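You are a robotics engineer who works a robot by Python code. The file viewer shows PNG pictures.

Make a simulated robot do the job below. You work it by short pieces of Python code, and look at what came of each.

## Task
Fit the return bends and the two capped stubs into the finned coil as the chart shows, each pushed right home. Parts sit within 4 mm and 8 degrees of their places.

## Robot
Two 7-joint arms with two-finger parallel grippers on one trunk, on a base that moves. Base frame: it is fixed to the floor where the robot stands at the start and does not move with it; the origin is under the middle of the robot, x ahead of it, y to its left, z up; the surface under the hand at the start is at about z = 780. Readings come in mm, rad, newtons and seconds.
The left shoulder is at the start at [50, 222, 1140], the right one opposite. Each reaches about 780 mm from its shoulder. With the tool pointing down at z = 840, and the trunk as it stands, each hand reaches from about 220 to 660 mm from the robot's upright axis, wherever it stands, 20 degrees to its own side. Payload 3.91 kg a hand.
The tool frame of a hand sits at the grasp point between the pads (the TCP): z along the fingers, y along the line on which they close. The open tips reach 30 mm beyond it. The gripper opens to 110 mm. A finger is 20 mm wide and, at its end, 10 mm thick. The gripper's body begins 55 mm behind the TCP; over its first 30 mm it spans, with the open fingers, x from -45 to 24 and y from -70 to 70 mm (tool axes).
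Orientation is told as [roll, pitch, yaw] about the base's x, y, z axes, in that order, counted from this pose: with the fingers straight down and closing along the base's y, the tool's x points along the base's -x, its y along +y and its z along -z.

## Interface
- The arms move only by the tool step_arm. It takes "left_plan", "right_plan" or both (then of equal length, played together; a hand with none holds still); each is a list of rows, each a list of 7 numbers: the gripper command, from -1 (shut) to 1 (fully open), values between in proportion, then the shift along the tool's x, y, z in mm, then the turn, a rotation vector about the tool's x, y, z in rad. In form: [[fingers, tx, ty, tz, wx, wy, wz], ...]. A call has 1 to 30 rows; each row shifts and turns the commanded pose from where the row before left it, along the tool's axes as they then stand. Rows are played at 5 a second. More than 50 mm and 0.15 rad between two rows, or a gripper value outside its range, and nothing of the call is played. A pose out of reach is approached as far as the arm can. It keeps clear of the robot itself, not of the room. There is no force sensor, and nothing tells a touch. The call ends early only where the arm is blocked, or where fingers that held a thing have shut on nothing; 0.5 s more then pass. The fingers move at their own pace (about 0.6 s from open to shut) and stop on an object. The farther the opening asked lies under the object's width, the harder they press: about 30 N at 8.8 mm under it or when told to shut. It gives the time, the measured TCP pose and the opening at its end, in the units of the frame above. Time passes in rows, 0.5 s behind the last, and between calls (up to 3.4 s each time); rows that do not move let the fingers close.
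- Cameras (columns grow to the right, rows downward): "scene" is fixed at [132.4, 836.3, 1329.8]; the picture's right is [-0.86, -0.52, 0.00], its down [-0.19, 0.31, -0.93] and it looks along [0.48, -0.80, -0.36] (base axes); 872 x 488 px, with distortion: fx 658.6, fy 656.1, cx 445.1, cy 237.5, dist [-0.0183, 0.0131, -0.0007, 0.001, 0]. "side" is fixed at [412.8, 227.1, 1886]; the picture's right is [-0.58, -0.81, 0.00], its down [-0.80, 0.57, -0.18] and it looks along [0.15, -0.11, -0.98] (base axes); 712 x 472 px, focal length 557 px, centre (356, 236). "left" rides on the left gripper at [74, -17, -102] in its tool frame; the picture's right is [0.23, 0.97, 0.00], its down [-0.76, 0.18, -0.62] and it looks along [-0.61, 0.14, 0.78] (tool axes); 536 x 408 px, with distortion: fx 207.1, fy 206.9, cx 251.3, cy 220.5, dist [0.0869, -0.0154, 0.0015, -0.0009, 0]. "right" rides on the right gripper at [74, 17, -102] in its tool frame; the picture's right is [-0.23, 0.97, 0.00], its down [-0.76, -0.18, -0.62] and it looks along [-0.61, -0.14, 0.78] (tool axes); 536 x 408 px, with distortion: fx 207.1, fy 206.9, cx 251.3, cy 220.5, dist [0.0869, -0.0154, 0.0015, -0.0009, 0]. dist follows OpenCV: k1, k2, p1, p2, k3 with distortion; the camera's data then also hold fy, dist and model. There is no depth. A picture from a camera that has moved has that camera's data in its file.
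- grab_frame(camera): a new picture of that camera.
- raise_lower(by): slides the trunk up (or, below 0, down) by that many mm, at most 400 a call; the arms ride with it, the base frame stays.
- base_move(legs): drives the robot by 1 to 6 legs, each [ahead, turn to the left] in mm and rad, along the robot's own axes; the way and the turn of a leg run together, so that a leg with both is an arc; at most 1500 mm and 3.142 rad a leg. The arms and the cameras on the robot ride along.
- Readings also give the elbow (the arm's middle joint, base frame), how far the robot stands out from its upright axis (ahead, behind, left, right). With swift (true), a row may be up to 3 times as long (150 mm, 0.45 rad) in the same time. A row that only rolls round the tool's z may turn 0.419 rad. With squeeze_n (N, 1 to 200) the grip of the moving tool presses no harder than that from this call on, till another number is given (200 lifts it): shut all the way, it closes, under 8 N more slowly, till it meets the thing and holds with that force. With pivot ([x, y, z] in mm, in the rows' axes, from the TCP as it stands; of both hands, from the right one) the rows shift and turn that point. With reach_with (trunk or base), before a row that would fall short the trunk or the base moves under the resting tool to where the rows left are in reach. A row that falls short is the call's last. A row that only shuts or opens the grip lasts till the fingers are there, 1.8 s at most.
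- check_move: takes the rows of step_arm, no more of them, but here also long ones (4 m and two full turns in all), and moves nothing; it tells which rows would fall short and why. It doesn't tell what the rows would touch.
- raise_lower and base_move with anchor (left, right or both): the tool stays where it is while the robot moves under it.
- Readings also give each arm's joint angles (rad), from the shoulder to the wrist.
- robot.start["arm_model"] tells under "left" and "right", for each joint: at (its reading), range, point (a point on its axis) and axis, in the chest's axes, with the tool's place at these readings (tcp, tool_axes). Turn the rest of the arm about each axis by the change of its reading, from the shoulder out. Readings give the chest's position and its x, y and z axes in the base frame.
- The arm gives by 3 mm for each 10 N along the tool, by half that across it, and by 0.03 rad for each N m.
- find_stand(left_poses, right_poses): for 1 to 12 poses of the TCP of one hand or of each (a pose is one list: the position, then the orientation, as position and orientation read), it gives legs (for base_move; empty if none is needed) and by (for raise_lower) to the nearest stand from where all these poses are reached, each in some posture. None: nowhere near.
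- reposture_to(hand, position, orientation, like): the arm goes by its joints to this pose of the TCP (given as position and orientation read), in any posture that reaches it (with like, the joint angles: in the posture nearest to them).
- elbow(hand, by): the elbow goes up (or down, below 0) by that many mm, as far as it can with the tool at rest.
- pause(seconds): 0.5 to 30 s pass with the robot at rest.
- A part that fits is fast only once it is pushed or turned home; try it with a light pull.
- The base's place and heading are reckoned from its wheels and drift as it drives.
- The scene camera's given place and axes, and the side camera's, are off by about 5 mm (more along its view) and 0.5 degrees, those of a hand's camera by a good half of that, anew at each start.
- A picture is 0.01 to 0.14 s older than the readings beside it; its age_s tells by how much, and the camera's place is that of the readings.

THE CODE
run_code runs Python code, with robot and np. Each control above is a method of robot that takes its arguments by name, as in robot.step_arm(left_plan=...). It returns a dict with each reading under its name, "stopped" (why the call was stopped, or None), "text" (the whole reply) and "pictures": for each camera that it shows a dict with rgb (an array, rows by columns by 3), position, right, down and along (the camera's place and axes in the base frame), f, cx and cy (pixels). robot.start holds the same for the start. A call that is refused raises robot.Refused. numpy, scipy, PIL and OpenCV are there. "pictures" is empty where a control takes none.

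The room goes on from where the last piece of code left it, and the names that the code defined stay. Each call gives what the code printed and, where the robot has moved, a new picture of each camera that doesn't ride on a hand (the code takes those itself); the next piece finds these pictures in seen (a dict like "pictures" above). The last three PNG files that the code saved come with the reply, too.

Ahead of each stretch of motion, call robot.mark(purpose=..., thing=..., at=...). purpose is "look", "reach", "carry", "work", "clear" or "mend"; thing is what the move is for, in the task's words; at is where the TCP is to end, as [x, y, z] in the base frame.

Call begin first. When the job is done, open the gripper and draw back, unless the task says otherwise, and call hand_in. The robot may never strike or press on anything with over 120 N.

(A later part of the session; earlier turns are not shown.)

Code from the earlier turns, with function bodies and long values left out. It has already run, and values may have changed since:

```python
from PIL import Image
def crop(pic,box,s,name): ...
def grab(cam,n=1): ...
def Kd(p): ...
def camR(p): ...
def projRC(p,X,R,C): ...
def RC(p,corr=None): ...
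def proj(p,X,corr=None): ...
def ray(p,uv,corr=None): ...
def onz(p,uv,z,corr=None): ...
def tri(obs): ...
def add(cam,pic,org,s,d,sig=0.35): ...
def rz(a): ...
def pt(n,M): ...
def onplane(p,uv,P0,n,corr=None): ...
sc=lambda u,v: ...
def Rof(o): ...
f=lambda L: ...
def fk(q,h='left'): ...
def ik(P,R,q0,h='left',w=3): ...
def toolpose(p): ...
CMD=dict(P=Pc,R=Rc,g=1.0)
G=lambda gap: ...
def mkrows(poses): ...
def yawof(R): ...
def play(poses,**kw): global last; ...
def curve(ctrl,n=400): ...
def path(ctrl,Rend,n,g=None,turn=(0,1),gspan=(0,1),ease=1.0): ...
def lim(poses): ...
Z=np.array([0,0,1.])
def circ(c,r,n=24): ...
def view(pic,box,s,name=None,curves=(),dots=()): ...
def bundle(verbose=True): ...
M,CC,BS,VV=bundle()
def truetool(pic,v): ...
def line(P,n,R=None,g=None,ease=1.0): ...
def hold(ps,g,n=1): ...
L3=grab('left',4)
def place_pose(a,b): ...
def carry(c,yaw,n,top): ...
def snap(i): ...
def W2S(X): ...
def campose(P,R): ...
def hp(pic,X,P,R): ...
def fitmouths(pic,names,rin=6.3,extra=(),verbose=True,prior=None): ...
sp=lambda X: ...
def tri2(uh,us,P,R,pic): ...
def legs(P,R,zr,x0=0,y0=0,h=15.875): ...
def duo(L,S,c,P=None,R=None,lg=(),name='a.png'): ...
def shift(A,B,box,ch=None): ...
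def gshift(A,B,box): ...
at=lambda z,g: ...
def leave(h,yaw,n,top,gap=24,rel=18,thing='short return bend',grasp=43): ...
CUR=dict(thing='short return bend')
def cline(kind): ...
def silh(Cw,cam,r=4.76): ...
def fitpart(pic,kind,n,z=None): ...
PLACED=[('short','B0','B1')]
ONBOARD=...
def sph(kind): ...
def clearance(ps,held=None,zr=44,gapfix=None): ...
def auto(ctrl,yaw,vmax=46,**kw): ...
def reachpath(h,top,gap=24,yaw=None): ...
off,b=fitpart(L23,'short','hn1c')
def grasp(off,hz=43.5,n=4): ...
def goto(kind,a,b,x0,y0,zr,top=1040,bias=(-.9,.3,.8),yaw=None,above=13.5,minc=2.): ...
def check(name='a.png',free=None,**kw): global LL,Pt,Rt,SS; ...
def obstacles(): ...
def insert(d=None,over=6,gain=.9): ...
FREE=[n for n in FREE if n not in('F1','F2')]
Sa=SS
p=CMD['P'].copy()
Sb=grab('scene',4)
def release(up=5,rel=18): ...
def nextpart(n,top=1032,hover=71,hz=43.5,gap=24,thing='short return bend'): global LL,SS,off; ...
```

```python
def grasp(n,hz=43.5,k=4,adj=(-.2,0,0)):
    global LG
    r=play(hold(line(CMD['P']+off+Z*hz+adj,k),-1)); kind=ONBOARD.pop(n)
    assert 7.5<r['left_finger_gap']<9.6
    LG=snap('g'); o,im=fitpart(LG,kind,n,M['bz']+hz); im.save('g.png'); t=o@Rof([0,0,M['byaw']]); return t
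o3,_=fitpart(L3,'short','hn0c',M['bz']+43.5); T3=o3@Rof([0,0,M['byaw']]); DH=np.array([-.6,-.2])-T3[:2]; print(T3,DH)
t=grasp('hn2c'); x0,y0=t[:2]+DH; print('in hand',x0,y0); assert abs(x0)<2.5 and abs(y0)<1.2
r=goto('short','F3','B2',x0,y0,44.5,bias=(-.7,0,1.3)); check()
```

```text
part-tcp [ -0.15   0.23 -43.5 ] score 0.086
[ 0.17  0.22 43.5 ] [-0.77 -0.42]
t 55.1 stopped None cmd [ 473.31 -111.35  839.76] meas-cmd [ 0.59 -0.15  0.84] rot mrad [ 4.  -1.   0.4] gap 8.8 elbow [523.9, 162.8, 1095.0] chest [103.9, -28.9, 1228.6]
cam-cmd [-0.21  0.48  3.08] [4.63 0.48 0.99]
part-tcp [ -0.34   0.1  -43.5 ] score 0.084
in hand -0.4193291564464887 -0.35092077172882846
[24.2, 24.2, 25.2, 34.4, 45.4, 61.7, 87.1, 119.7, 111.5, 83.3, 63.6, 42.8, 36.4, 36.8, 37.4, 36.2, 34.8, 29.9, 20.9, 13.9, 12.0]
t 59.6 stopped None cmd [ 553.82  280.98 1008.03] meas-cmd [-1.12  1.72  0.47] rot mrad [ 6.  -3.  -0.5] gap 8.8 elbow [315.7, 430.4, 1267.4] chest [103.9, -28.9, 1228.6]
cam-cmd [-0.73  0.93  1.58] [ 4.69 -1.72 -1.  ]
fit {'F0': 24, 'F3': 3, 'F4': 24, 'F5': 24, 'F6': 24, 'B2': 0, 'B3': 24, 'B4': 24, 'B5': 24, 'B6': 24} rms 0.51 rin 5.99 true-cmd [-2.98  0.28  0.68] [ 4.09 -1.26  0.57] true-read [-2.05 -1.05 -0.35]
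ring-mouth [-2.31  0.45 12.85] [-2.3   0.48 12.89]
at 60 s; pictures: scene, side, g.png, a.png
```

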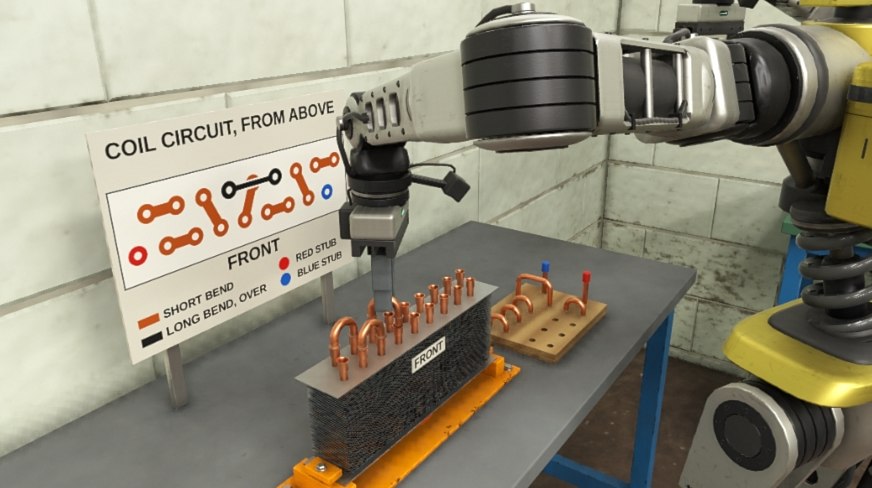

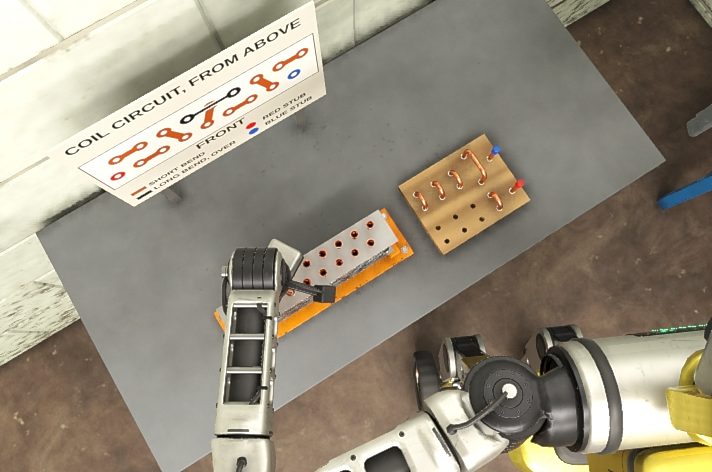

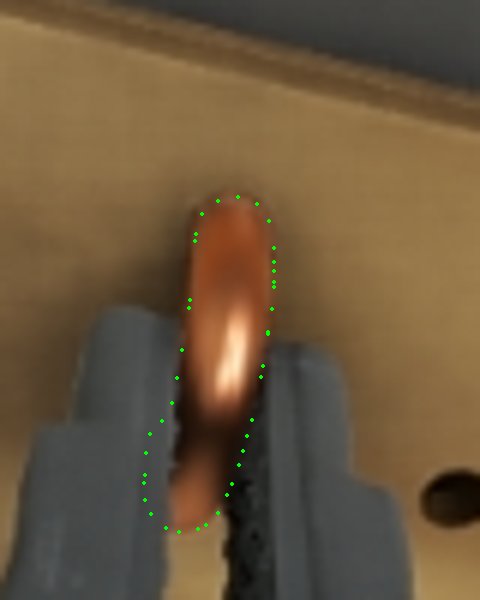

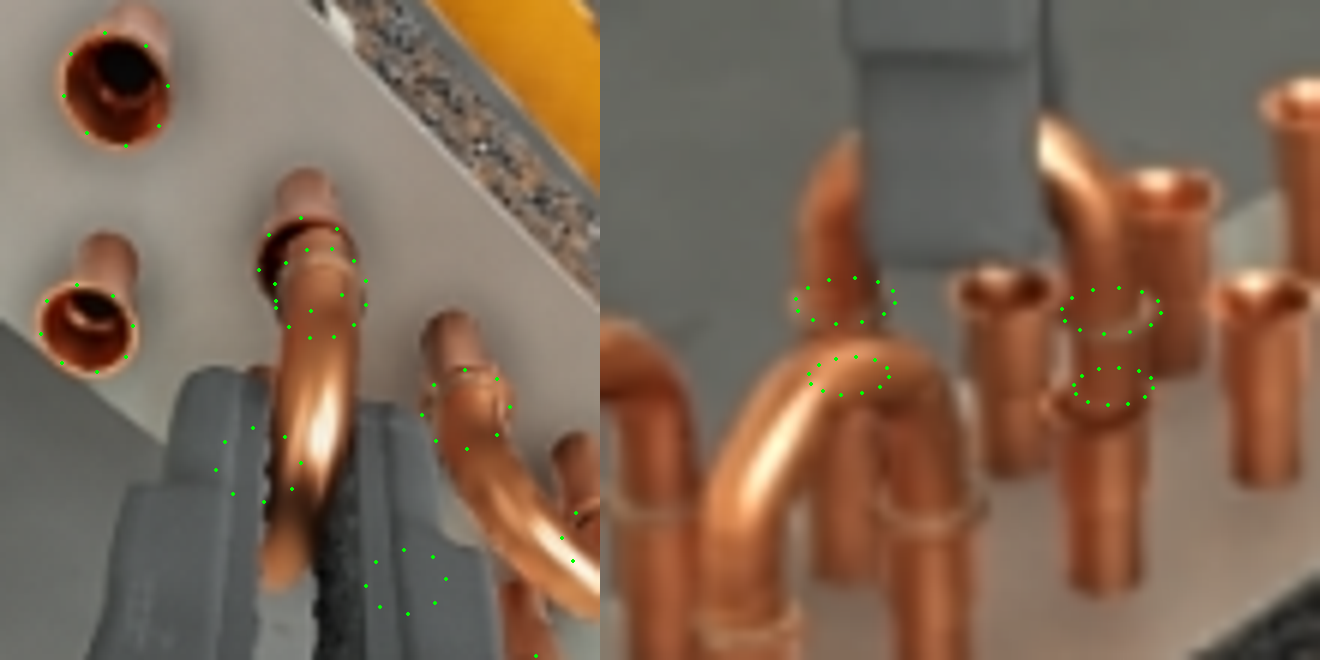

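```python
r=insert(d=(1.6,-.6)); FREE=[n for n in FREE if n not in('F3','B2')]; check()
```

```text
t 61.2 stopped None cmd [555.42 280.38 989.16] meas-cmd [-0.72  0.92  6.94] rot mrad [ 5.  -4.  -0.5] gap 8.8 elbow [322.9, 430.5, 1266.6] chest [102.9, -29.0, 1229.0]
cam-cmd [-0.57  0.1   7.57] [ 1.62 -3.96 -3.49]
fit {'F0': 24, 'F4': 24, 'F5': 24, 'F6': 24, 'B3': 24, 'B4': 24, 'B5': 24, 'B6': 24} rms 0.48 rin 5.97 true-cmd [-2.38 -0.73  7.49] [ 1.22 -4.25  0.41] true-read [-1.73 -1.24  0.23]
ring-mouth [ 0.07 -1.2   0.75] [ 0.07 -1.19  0.88]
at 61 s; pictures: scene, side, a.png
```

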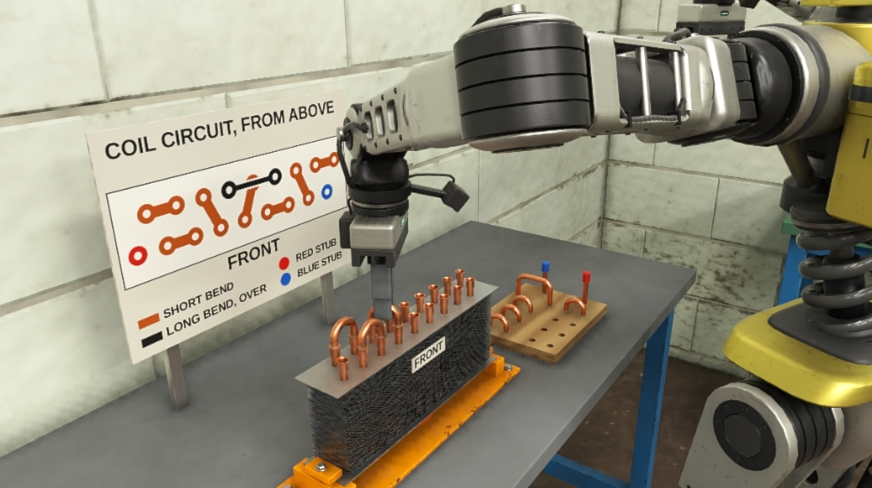

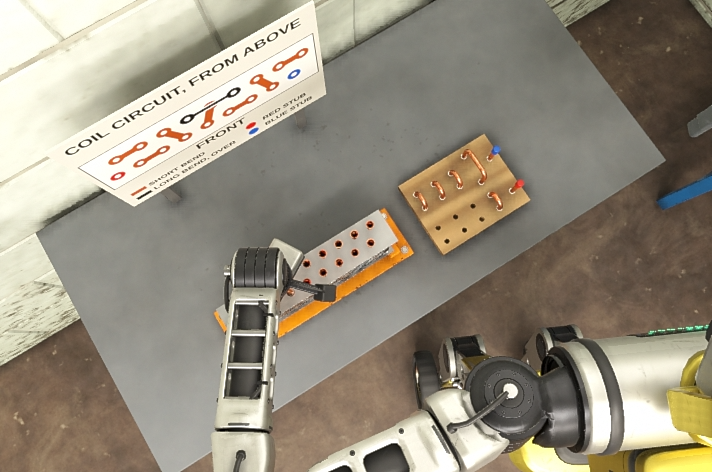

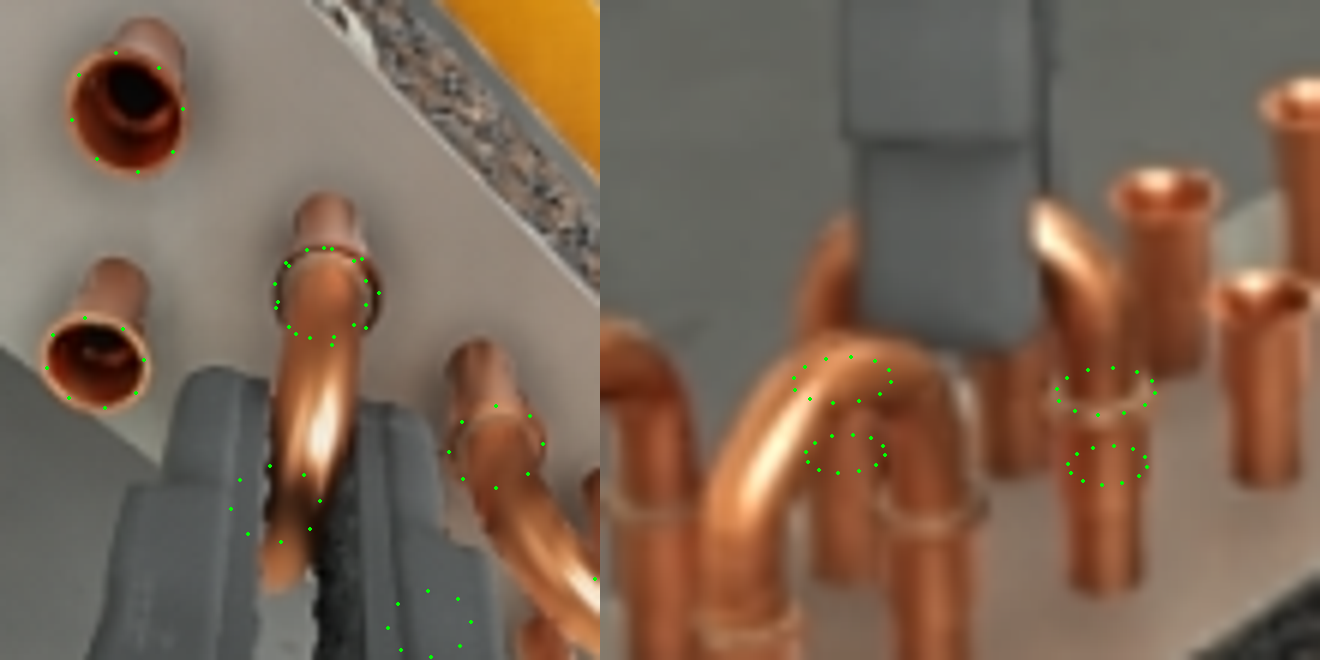

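```python
PLACED.append(('short','F3','B2')); DH=DH+[-.4,.3]
release(4.5); nextpart('hn3c')
```

```text
t 62.0 stopped None cmd [555.42 280.38 993.66] meas-cmd [0.18 0.02 0.54] rot mrad [ 5.  -4.  -0.5] gap 17.7 elbow [324.0, 429.6, 1269.0] chest [103.9, -28.6, 1229.6]
[3.0, 3.0, 5.4, 17.3, 23.5, 45.5, 51.8, 52.2, 52.5, 63.4, 82.2, 105.3, 135.9, 110.2, 75.2, 44.5, 21.8, 13.6, 13.6, 12.5]
t 66.4 stopped None cmd [ 470.06 -153.96  867.37] meas-cmd [0.04 1.66 0.33] rot mrad [ 3.   5.  -2.6] gap 24.0 elbow [530.1, 126.6, 1109.2] chest [104.1, -28.5, 1229.7]
cam-cmd [-0.71  2.22  1.45] [ 2.38  4.31 -2.45]
part-tcp [ -0.1   -0.77 -71.23] score 0.071
at 66 s; pictures: scene, side, a.png
```

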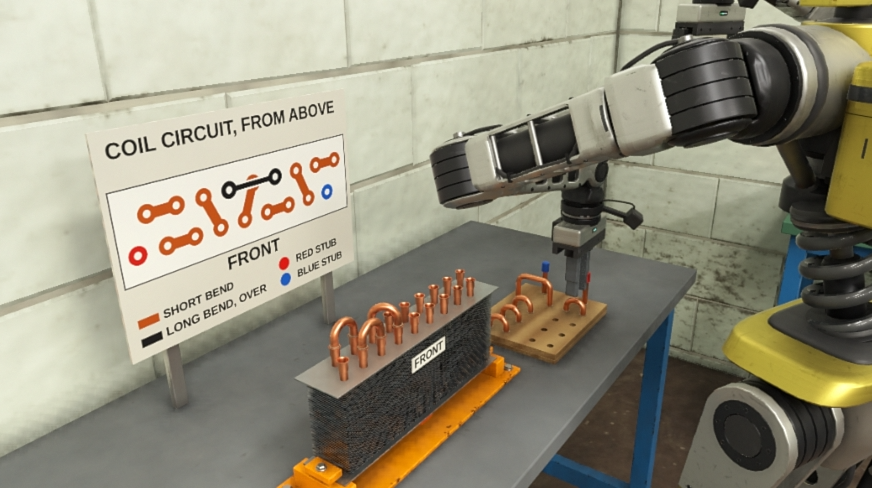

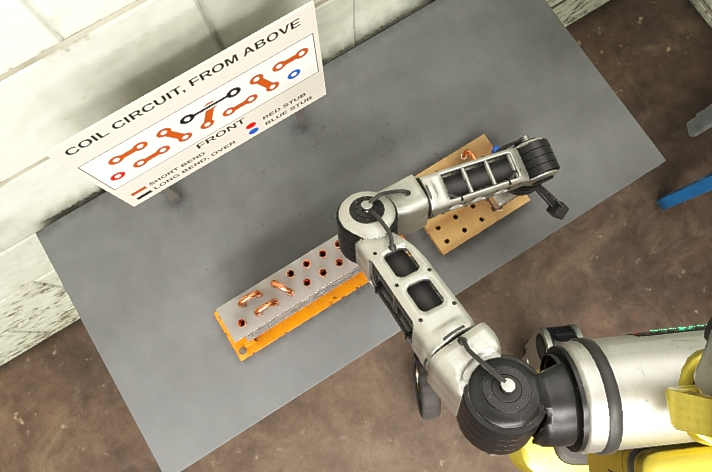

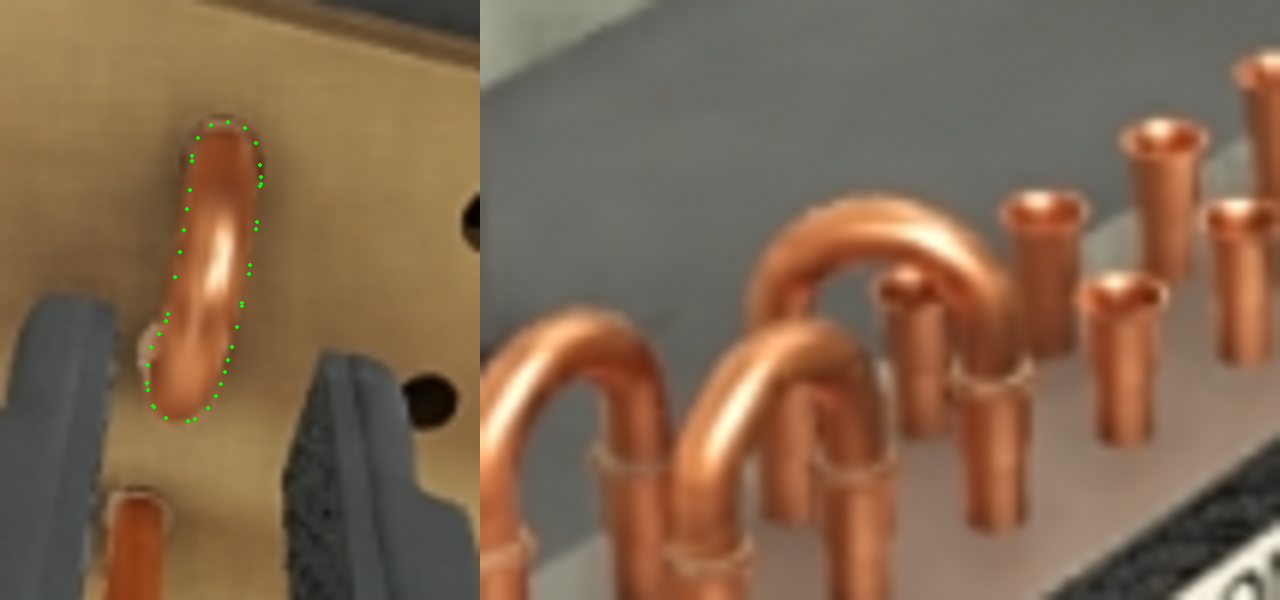

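```python
import os
def grasp(n,hz=43.5,k=4,adj=(-.2,0,0)):
    global LG,GIM
    r=play(hold(line(CMD['P']+off+Z*hz+adj,k),-1)); kind=ONBOARD.pop(n)
    assert 7.5<r['left_finger_gap']<9.6
    LG=snap('g'); o,GIM=fitpart(LG,kind,n,M['bz']+hz); t=o@Rof([0,0,M['byaw']])
    x0,y0=t[:2]+DH; print('in hand',x0,y0); assert abs(x0)<2.8 and abs(y0)<1.3; return x0,y0
x0,y0=grasp('hn3c')
r=goto('short','F4','B4',x0,y0,44.5,bias=(-2,0,1.)); check()
```

```text
t 68.0 stopped None cmd [ 469.76 -154.73  839.64] meas-cmd [-1.46  1.33 -1.64] rot mrad [ 3.   5.  -2.6] gap 8.6 elbow [525.4, 122.2, 1093.8] chest [104.1, -28.5, 1229.7]
cam-cmd [-1.18  0.12  0.59] [ 3.31  2.98 -1.93]
part-tcp [  1.23   0.2  -43.5 ] score 0.083
in hand -2.38596983239314 0.1569076903939602
[15.5, 15.5, 15.6, 20.5, 25.7, 41.0, 67.3, 101.5, 131.6, 121.2, 89.5, 66.1, 47.4, 37.5, 37.4, 36.4, 34.9, 30.9, 22.0, 21.0, 20.4]
t 72.7 stopped None cmd [ 550.62  234.53 1008.33] meas-cmd [-0.12 -0.93  2.47] rot mrad [-1.   1.   3.7] gap 8.6 elbow [339.0, 423.2, 1256.6] chest [104.0, -28.5, 1230.0]
cam-cmd [ 0.03 -0.81  2.59] [-1.1   0.76  3.31]
fit {'F4': 0, 'F5': 24, 'F6': 24, 'F7': 24, 'F8': 22, 'B3': 19, 'B4': 0, 'B5': 18, 'B6': 23, 'B7': 22} rms 0.53 rin 5.84 true-cmd [-2.    0.03  2.63] [-1.83  0.5   5.26] true-read [-1.95  0.9   0.1 ]
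ring-mouth [-0.11 -0.08 15.13] [-0.    0.05 15.12]
at 73 s; pictures: scene, side, a.png
```

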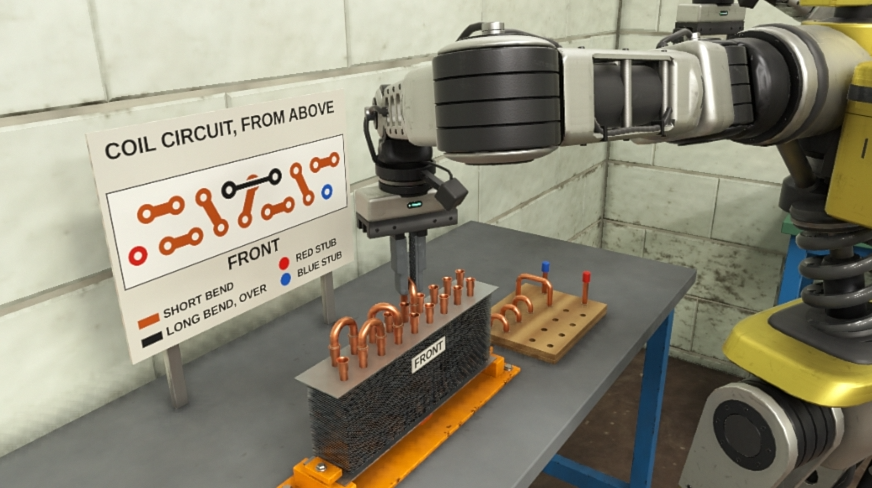

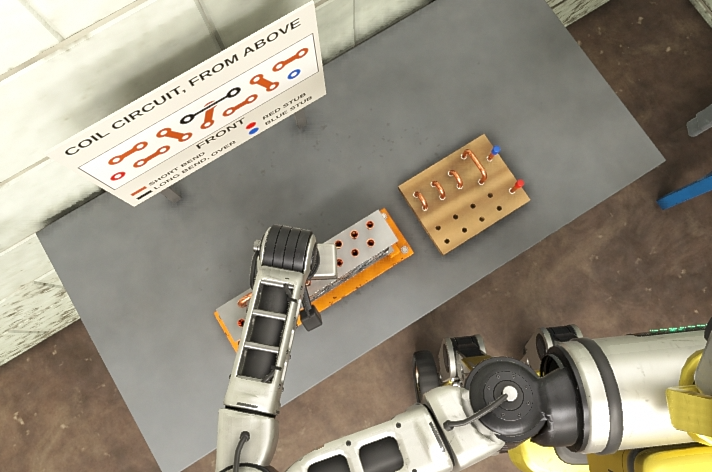

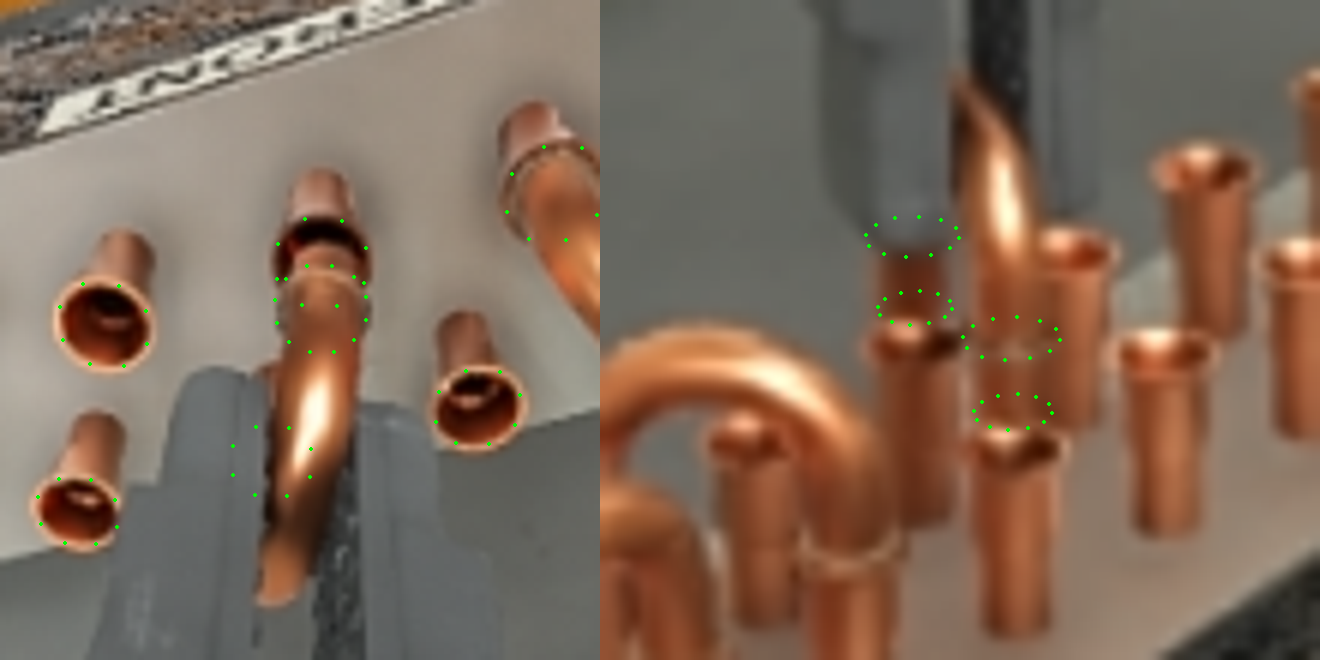

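```python
r=insert(d=(.4,-.2),over=6.3); FREE=[n for n in FREE if n not in('F4','B4')]; check()
```

```text
t 74.2 stopped None cmd [551.02 234.33 986.91] meas-cmd [-1.42  0.27  8.29] rot mrad [ 0.  -1.   3.7] gap 8.6 elbow [345.1, 424.5, 1257.0] chest [103.2, -28.1, 1229.5]
cam-cmd [-0.87  0.7   9.31] [-0.75  0.92  2.97]
fit {'F5': 24, 'F6': 24, 'F7': 23, 'F8': 21, 'B3': 15, 'B5': 16, 'B6': 20, 'B7': 22} rms 0.54 rin 5.86 true-cmd [-1.84 -0.16  8.47] [-0.94  0.47  4.8 ] true-read [-0.7  -0.65 -0.33]
ring-mouth [ 0.47 -0.43 -0.45] [ 0.57 -0.31 -0.46]
at 74 s; pictures: scene, side, a.png
```

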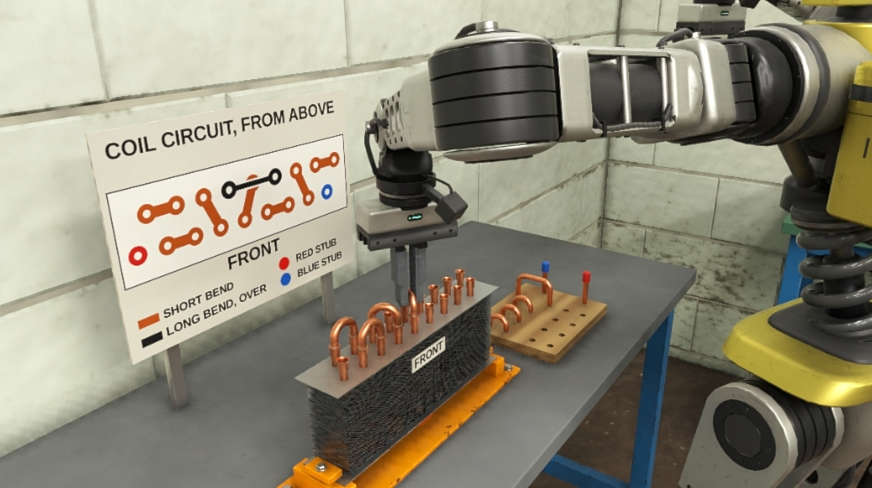

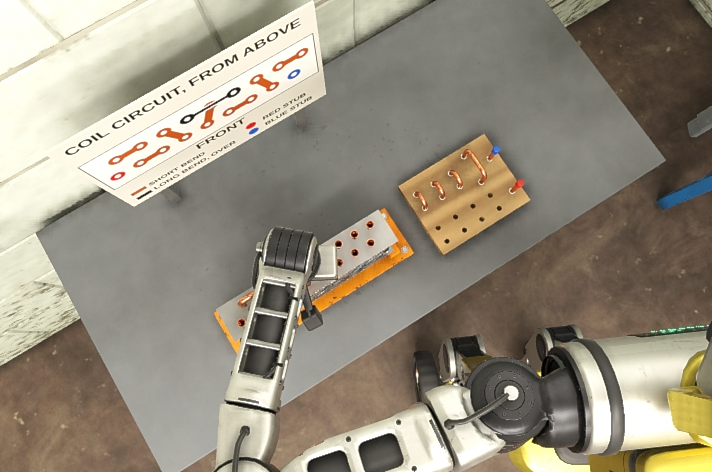

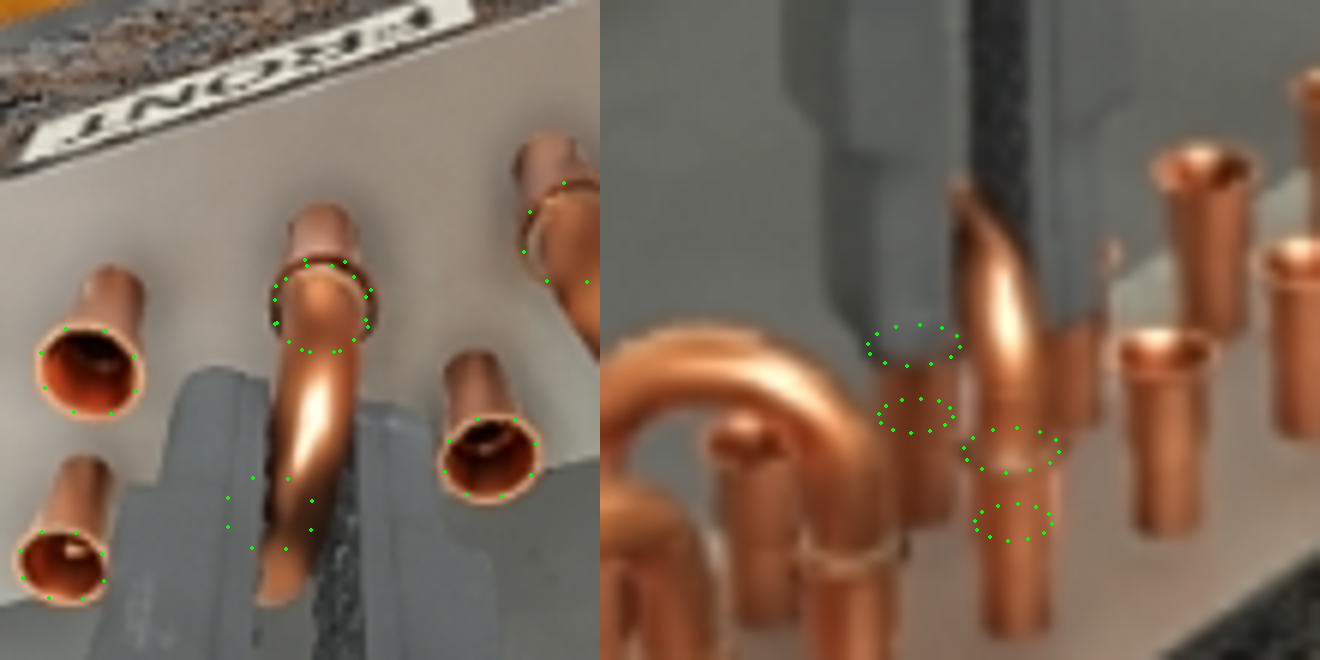

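```python
PLACED.append(('short','F4','B4'))
release(5.5); nextpart('hf0c')
```

```text
t 75.0 stopped None cmd [551.02 234.33 992.41] meas-cmd [-0.52  0.97  2.79] rot mrad [-2.   1.  -3.3] gap 17.6 elbow [344.7, 423.1, 1255.6] chest [105.0, -27.7, 1229.8]
[3.2, 3.2, 9.3, 20.7, 39.4, 52.2, 50.1, 53.7, 66.3, 68.0, 45.5, 28.3, 20.3, 14.9]
t 78.2 stopped None cmd [557.73 -32.81 867.37] meas-cmd [-2.83 -0.59  0.83] rot mrad [0.  1.  0.4] gap 23.6 elbow [518.9, 244.6, 1127.5] chest [105.1, -27.5, 1229.6]
cam-cmd [-2.24 -0.21 -0.51] [ 0.07  0.5  -0.01]
part-tcp [  3.79   0.48 -70.74] score 0.078
at 78 s; pictures: scene, side, a.png
```

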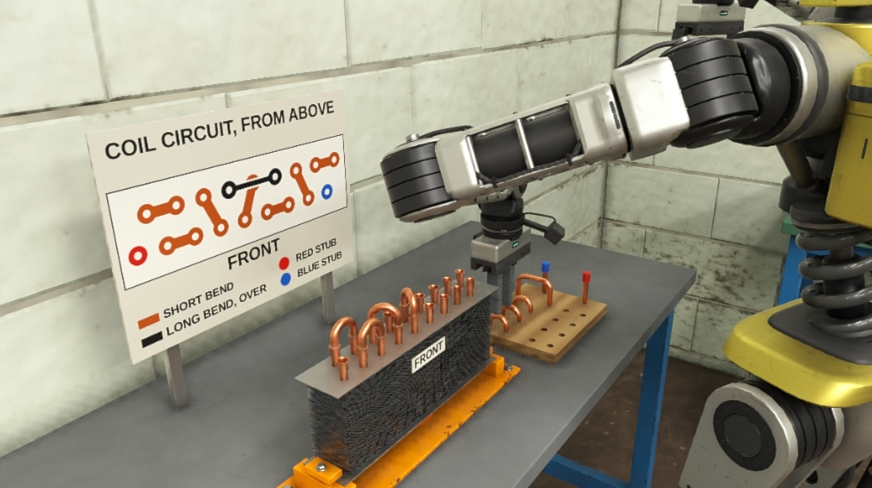

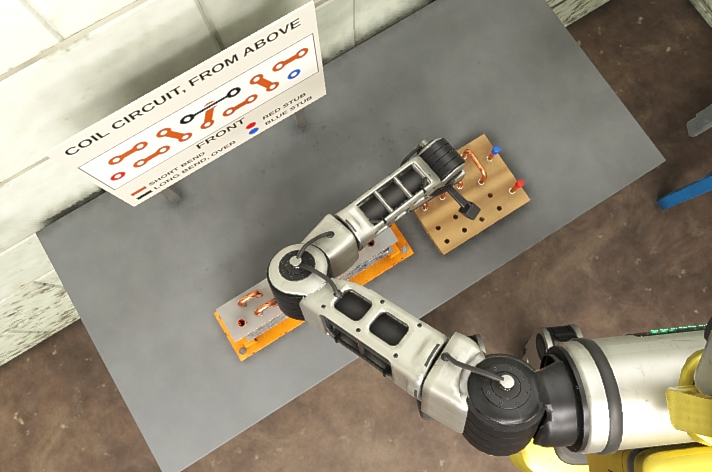

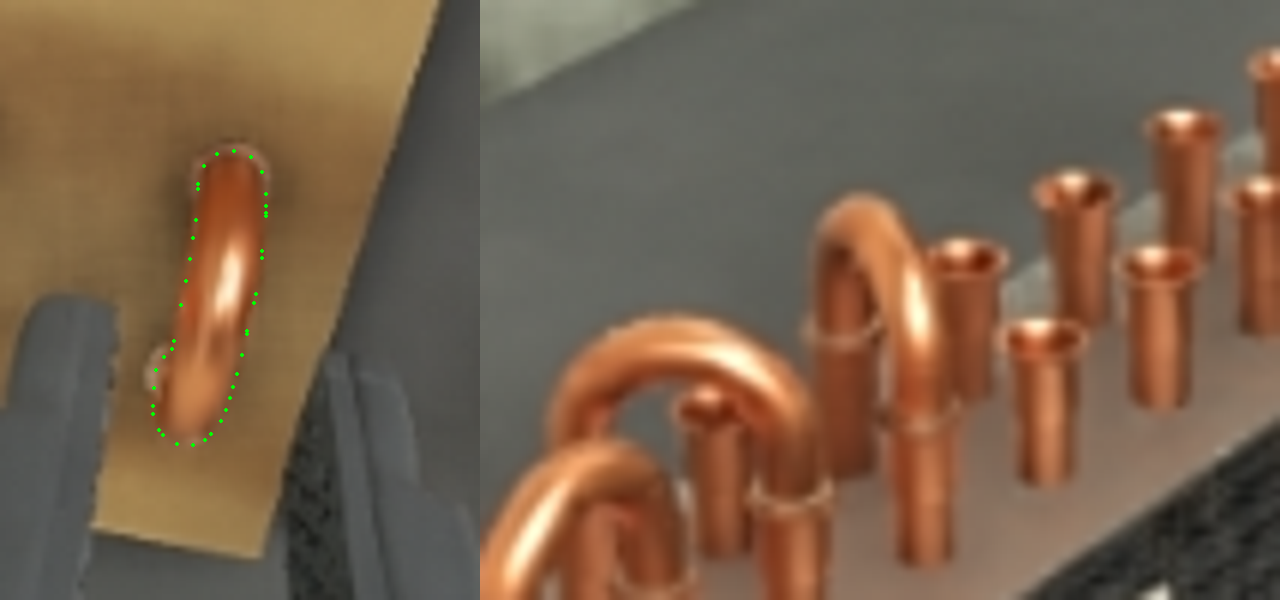

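```python
x0,y0=grasp('hf0c',adj=(-1,0,0))
r=goto('short','F5','F6',x0,y0,44.5,bias=(-1.2,0,1.6)); check()
```

```text
t 79.8 stopped None cmd [560.52 -32.34 840.13] meas-cmd [-2.22  0.24  0.27] rot mrad [ 0.  -1.   0.4] gap 8.7 elbow [520.3, 239.3, 1120.4] chest [105.0, -28.4, 1230.6]
cam-cmd [-0.62  1.07 -0.34] [0.01 0.07 2.14]
part-tcp [  0.65   0.07 -43.5 ] score 0.084
in hand -1.8116980640070968 -0.012668973351105103
[24.3, 24.3, 24.3, 25.5, 25.5, 30.3, 43.9, 59.8, 74.6, 73.2, 67.5, 60.3, 45.0, 38.3, 36.6, 36.5, 36.9, 36.0, 21.8, 15.6, 15.6, 15.6, 15.6]
t 84.9 stopped None cmd [ 535.84  196.4  1007.73] meas-cmd [-0.54 -0.6  -1.13] rot mrad [-3.   2.   3.9] gap 8.7 elbow [359.2, 420.8, 1246.2] chest [103.8, -28.0, 1229.0]
cam-cmd [-1.55 -1.68  3.28] [-1.83  2.16  2.28]
fit {'F5': 3, 'F6': 0, 'F7': 0, 'F8': 0, 'B3': 24, 'B5': 19, 'B6': 0, 'B7': 0, 'B8': 0} rms 0.51 rin 5.96 true-cmd [-0.79 -0.92  0.63] [-1.92  1.79  3.92] true-read [ 0.25  0.22 -0.44]
ring-mouth [ 0.27 -0.83 12.55] [ 0.4  -0.85 12.5 ]
at 85 s; pictures: scene, side, a.png
```

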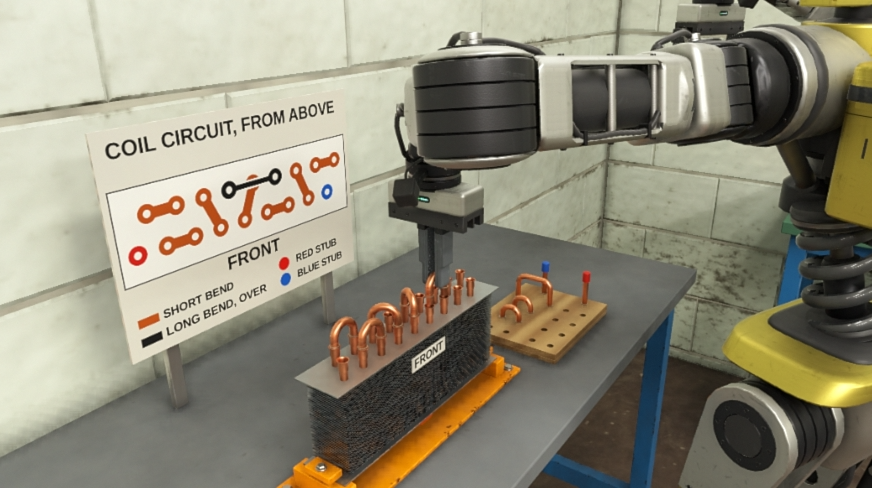

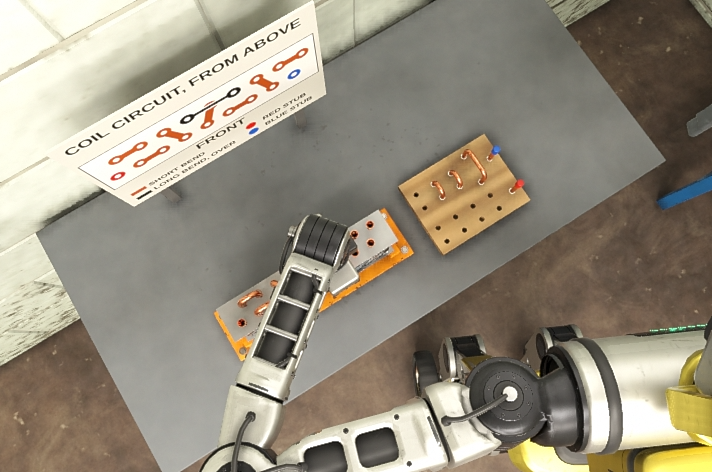

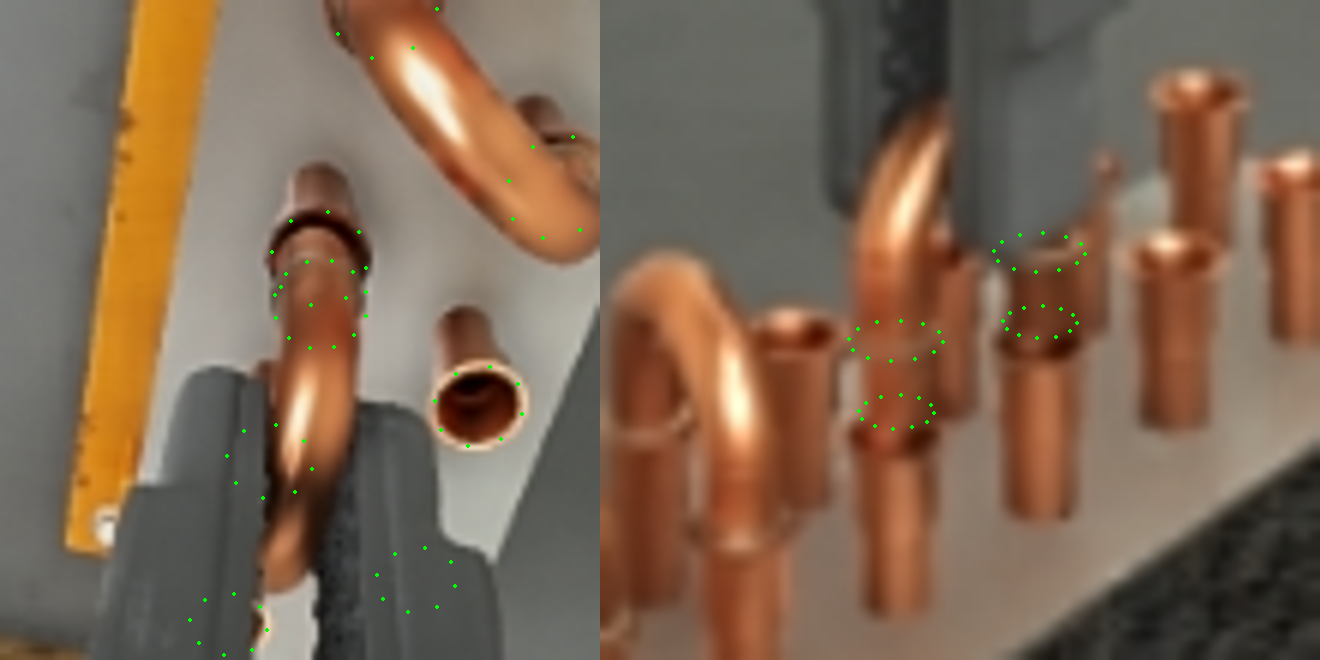

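```python
r=insert(d=(0,.2),over=6); FREE=[n for n in FREE if n not in('F5','F6')]; check()
```

```text
t 86.3 stopped None cmd [535.84 196.6  989.21] meas-cmd [-0.24 -1.7   5.09] rot mrad [6.  3.  0.9] gap 8.7 elbow [363.9, 417.9, 1248.5] chest [103.7, -28.7, 1230.3]
cam-cmd [-1.88 -1.92  8.08] [ 3.83  2.45 -0.6 ]
fit {'F7': 0, 'F8': 0, 'B3': 24, 'B5': 17, 'B6': 0, 'B7': 0, 'B8': 0} rms 0.48 rin 5.94 true-cmd [-1.55 -1.22  6.17] [3.73 1.9  0.94] true-read [-0.49  0.59 -0.42]
ring-mouth [-0.19 -0.94 -0.43] [-0.17 -0.95 -0.49]
at 86 s; pictures: scene, side, a.png
```

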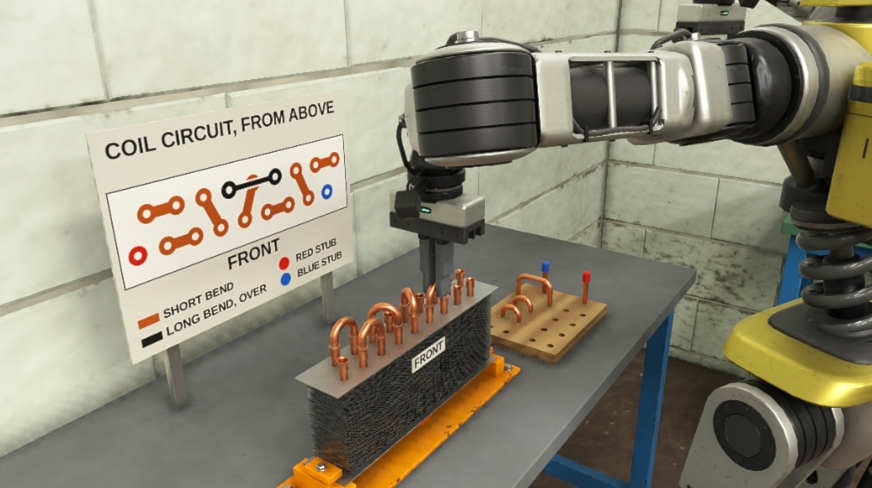

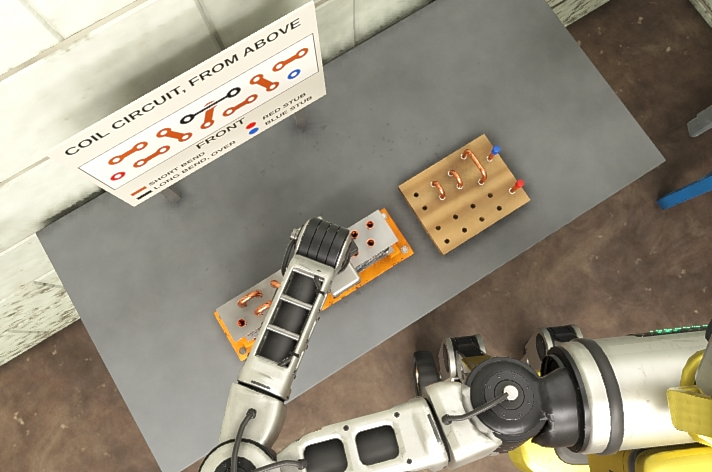

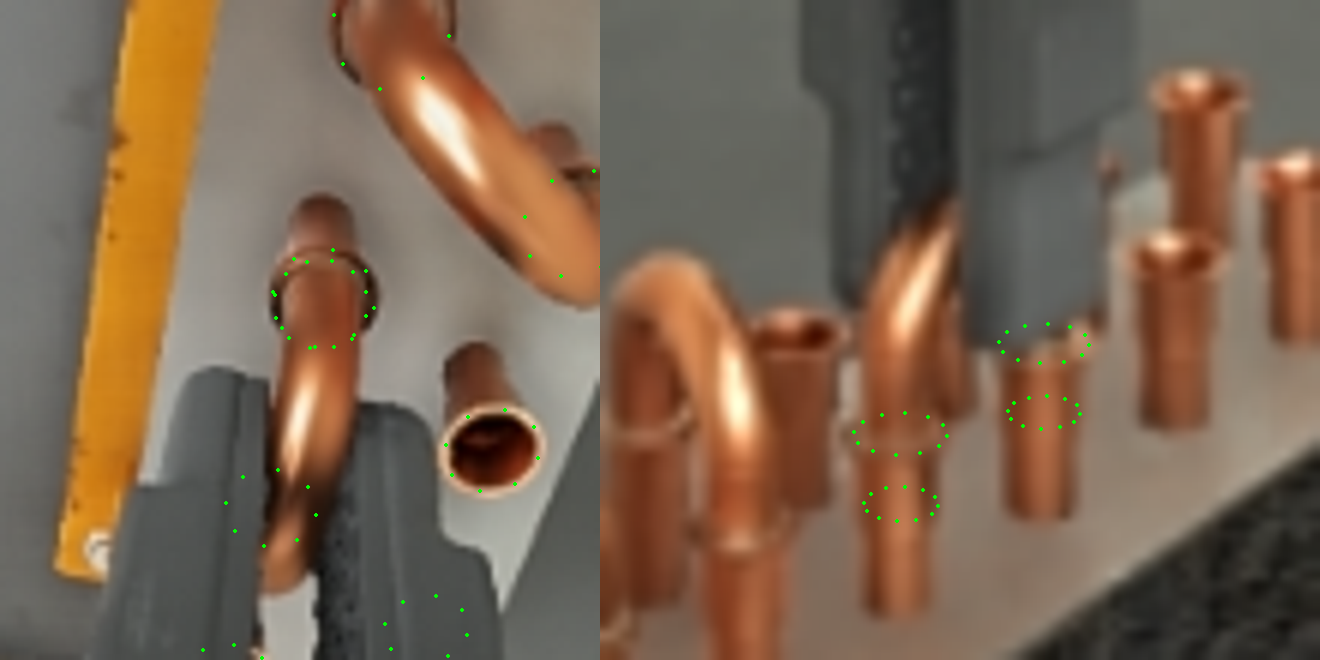

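```python
PLACED.append(('short','F5','F6')); DH=DH+[.3,0]
release(4.5); nextpart('hf1c')
```

```text
t 87.3 stopped None cmd [535.84 196.6  993.71] meas-cmd [-1.34 -1.5   0.49] rot mrad [-2.   2.   1.9] gap 17.7 elbow [362.0, 417.0, 1249.8] chest [104.6, -27.2, 1229.9]
[3.0, 3.0, 3.1, 12.0, 20.8, 30.3, 49.5, 52.2, 53.2, 63.3, 81.4, 93.0, 103.6, 100.3, 80.1, 57.7, 39.3, 25.7, 17.6, 14.9]
t 91.7 stopped None cmd [555.1  -74.86 867.37] meas-cmd [-1.4   0.46 -0.27] rot mrad [ 4.   3.  -4.6] gap 23.8 elbow [526.2, 206.0, 1121.8] chest [104.1, -26.4, 1230.3]
cam-cmd [-0.88  0.25  2.08] [ 5.69  3.37 -6.41]
part-tcp [  2.31   0.97 -71.24] score 0.074
at 92 s; pictures: scene, side, a.png
```

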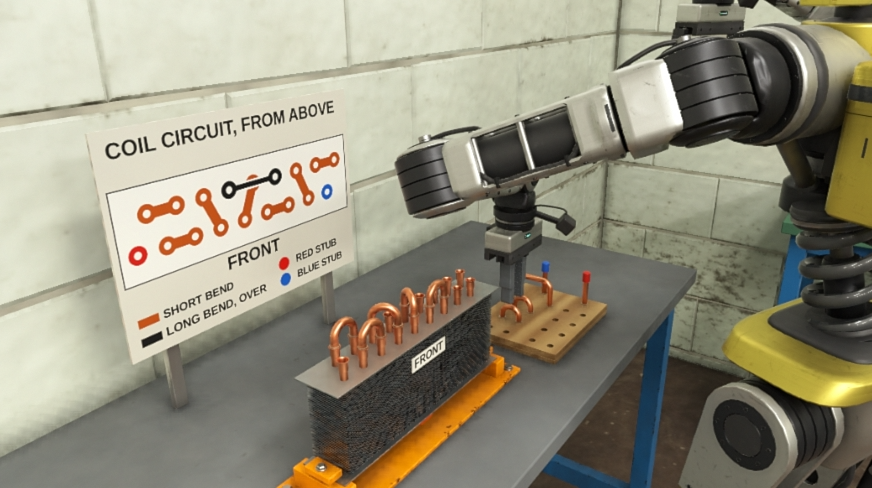

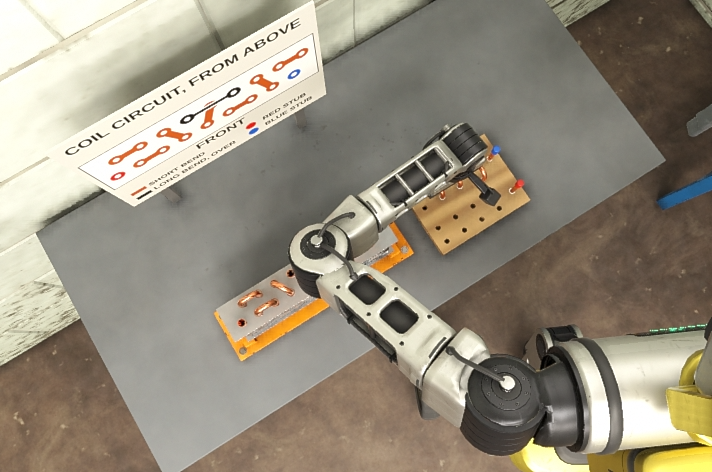

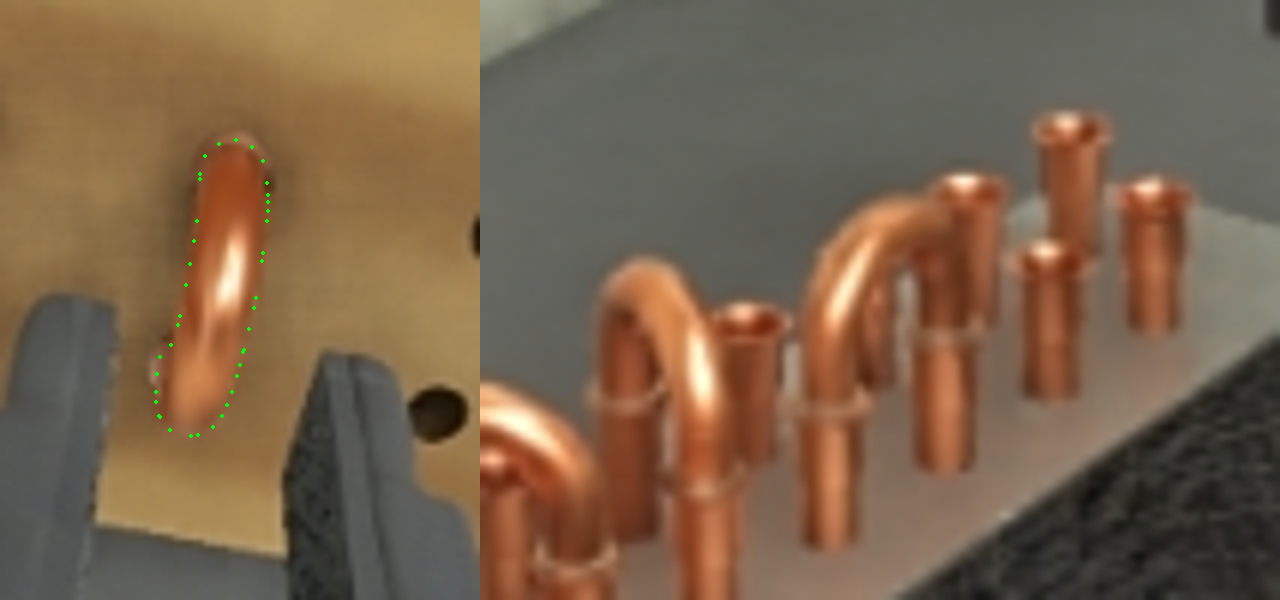

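```python
x0,y0=grasp('hf1c',adj=(-.2,-.2,0))
r=goto('short','F7','B6',x0,y0,44.5,bias=(-1.8,-.3,1.2)); check()
```

```text
t 93.4 stopped None cmd [557.21 -74.09 839.63] meas-cmd [-0.11 -1.31  2.47] rot mrad [5.  3.  3.4] gap 8.7 elbow [524.1, 201.5, 1108.4] chest [104.1, -26.4, 1230.4]
cam-cmd [-0.21 -0.22  3.03] [4.48 4.23 3.03]
part-tcp [ -0.9   -0.05 -43.5 ] score 0.089
in hand 0.022116497475014207 -0.23182795000891415
[24.5, 24.5, 28.1, 39.9, 59.7, 91.4, 111.1, 87.5, 64.3, 40.1, 36.6, 35.3, 24.5, 15.1, 12.4]
t 96.8 stopped None cmd [ 547.48  154.67 1008.13] meas-cmd [-0.48  0.83  0.37] rot mrad [6.  2.  1.5] gap 8.7 elbow [403.0, 400.3, 1240.0] chest [104.1, -26.4, 1230.0]
cam-cmd [-0.58  1.47  1.13] [ 4.64  1.59 -1.36]
fit {'F7': 6, 'F8': 24, 'B3': 1, 'B5': 0, 'B6': 0, 'B7': 24, 'B8': 24} rms 0.56 rin 5.96 true-cmd [-1.91 -0.02  0.75] [ 4.62  1.72 -0.45] true-read [-1.37 -1.18 -0.  ]
ring-mouth [-0.28  0.43 13.07] [-0.26  0.42 13.02]
at 97 s; pictures: scene, side, a.png
```

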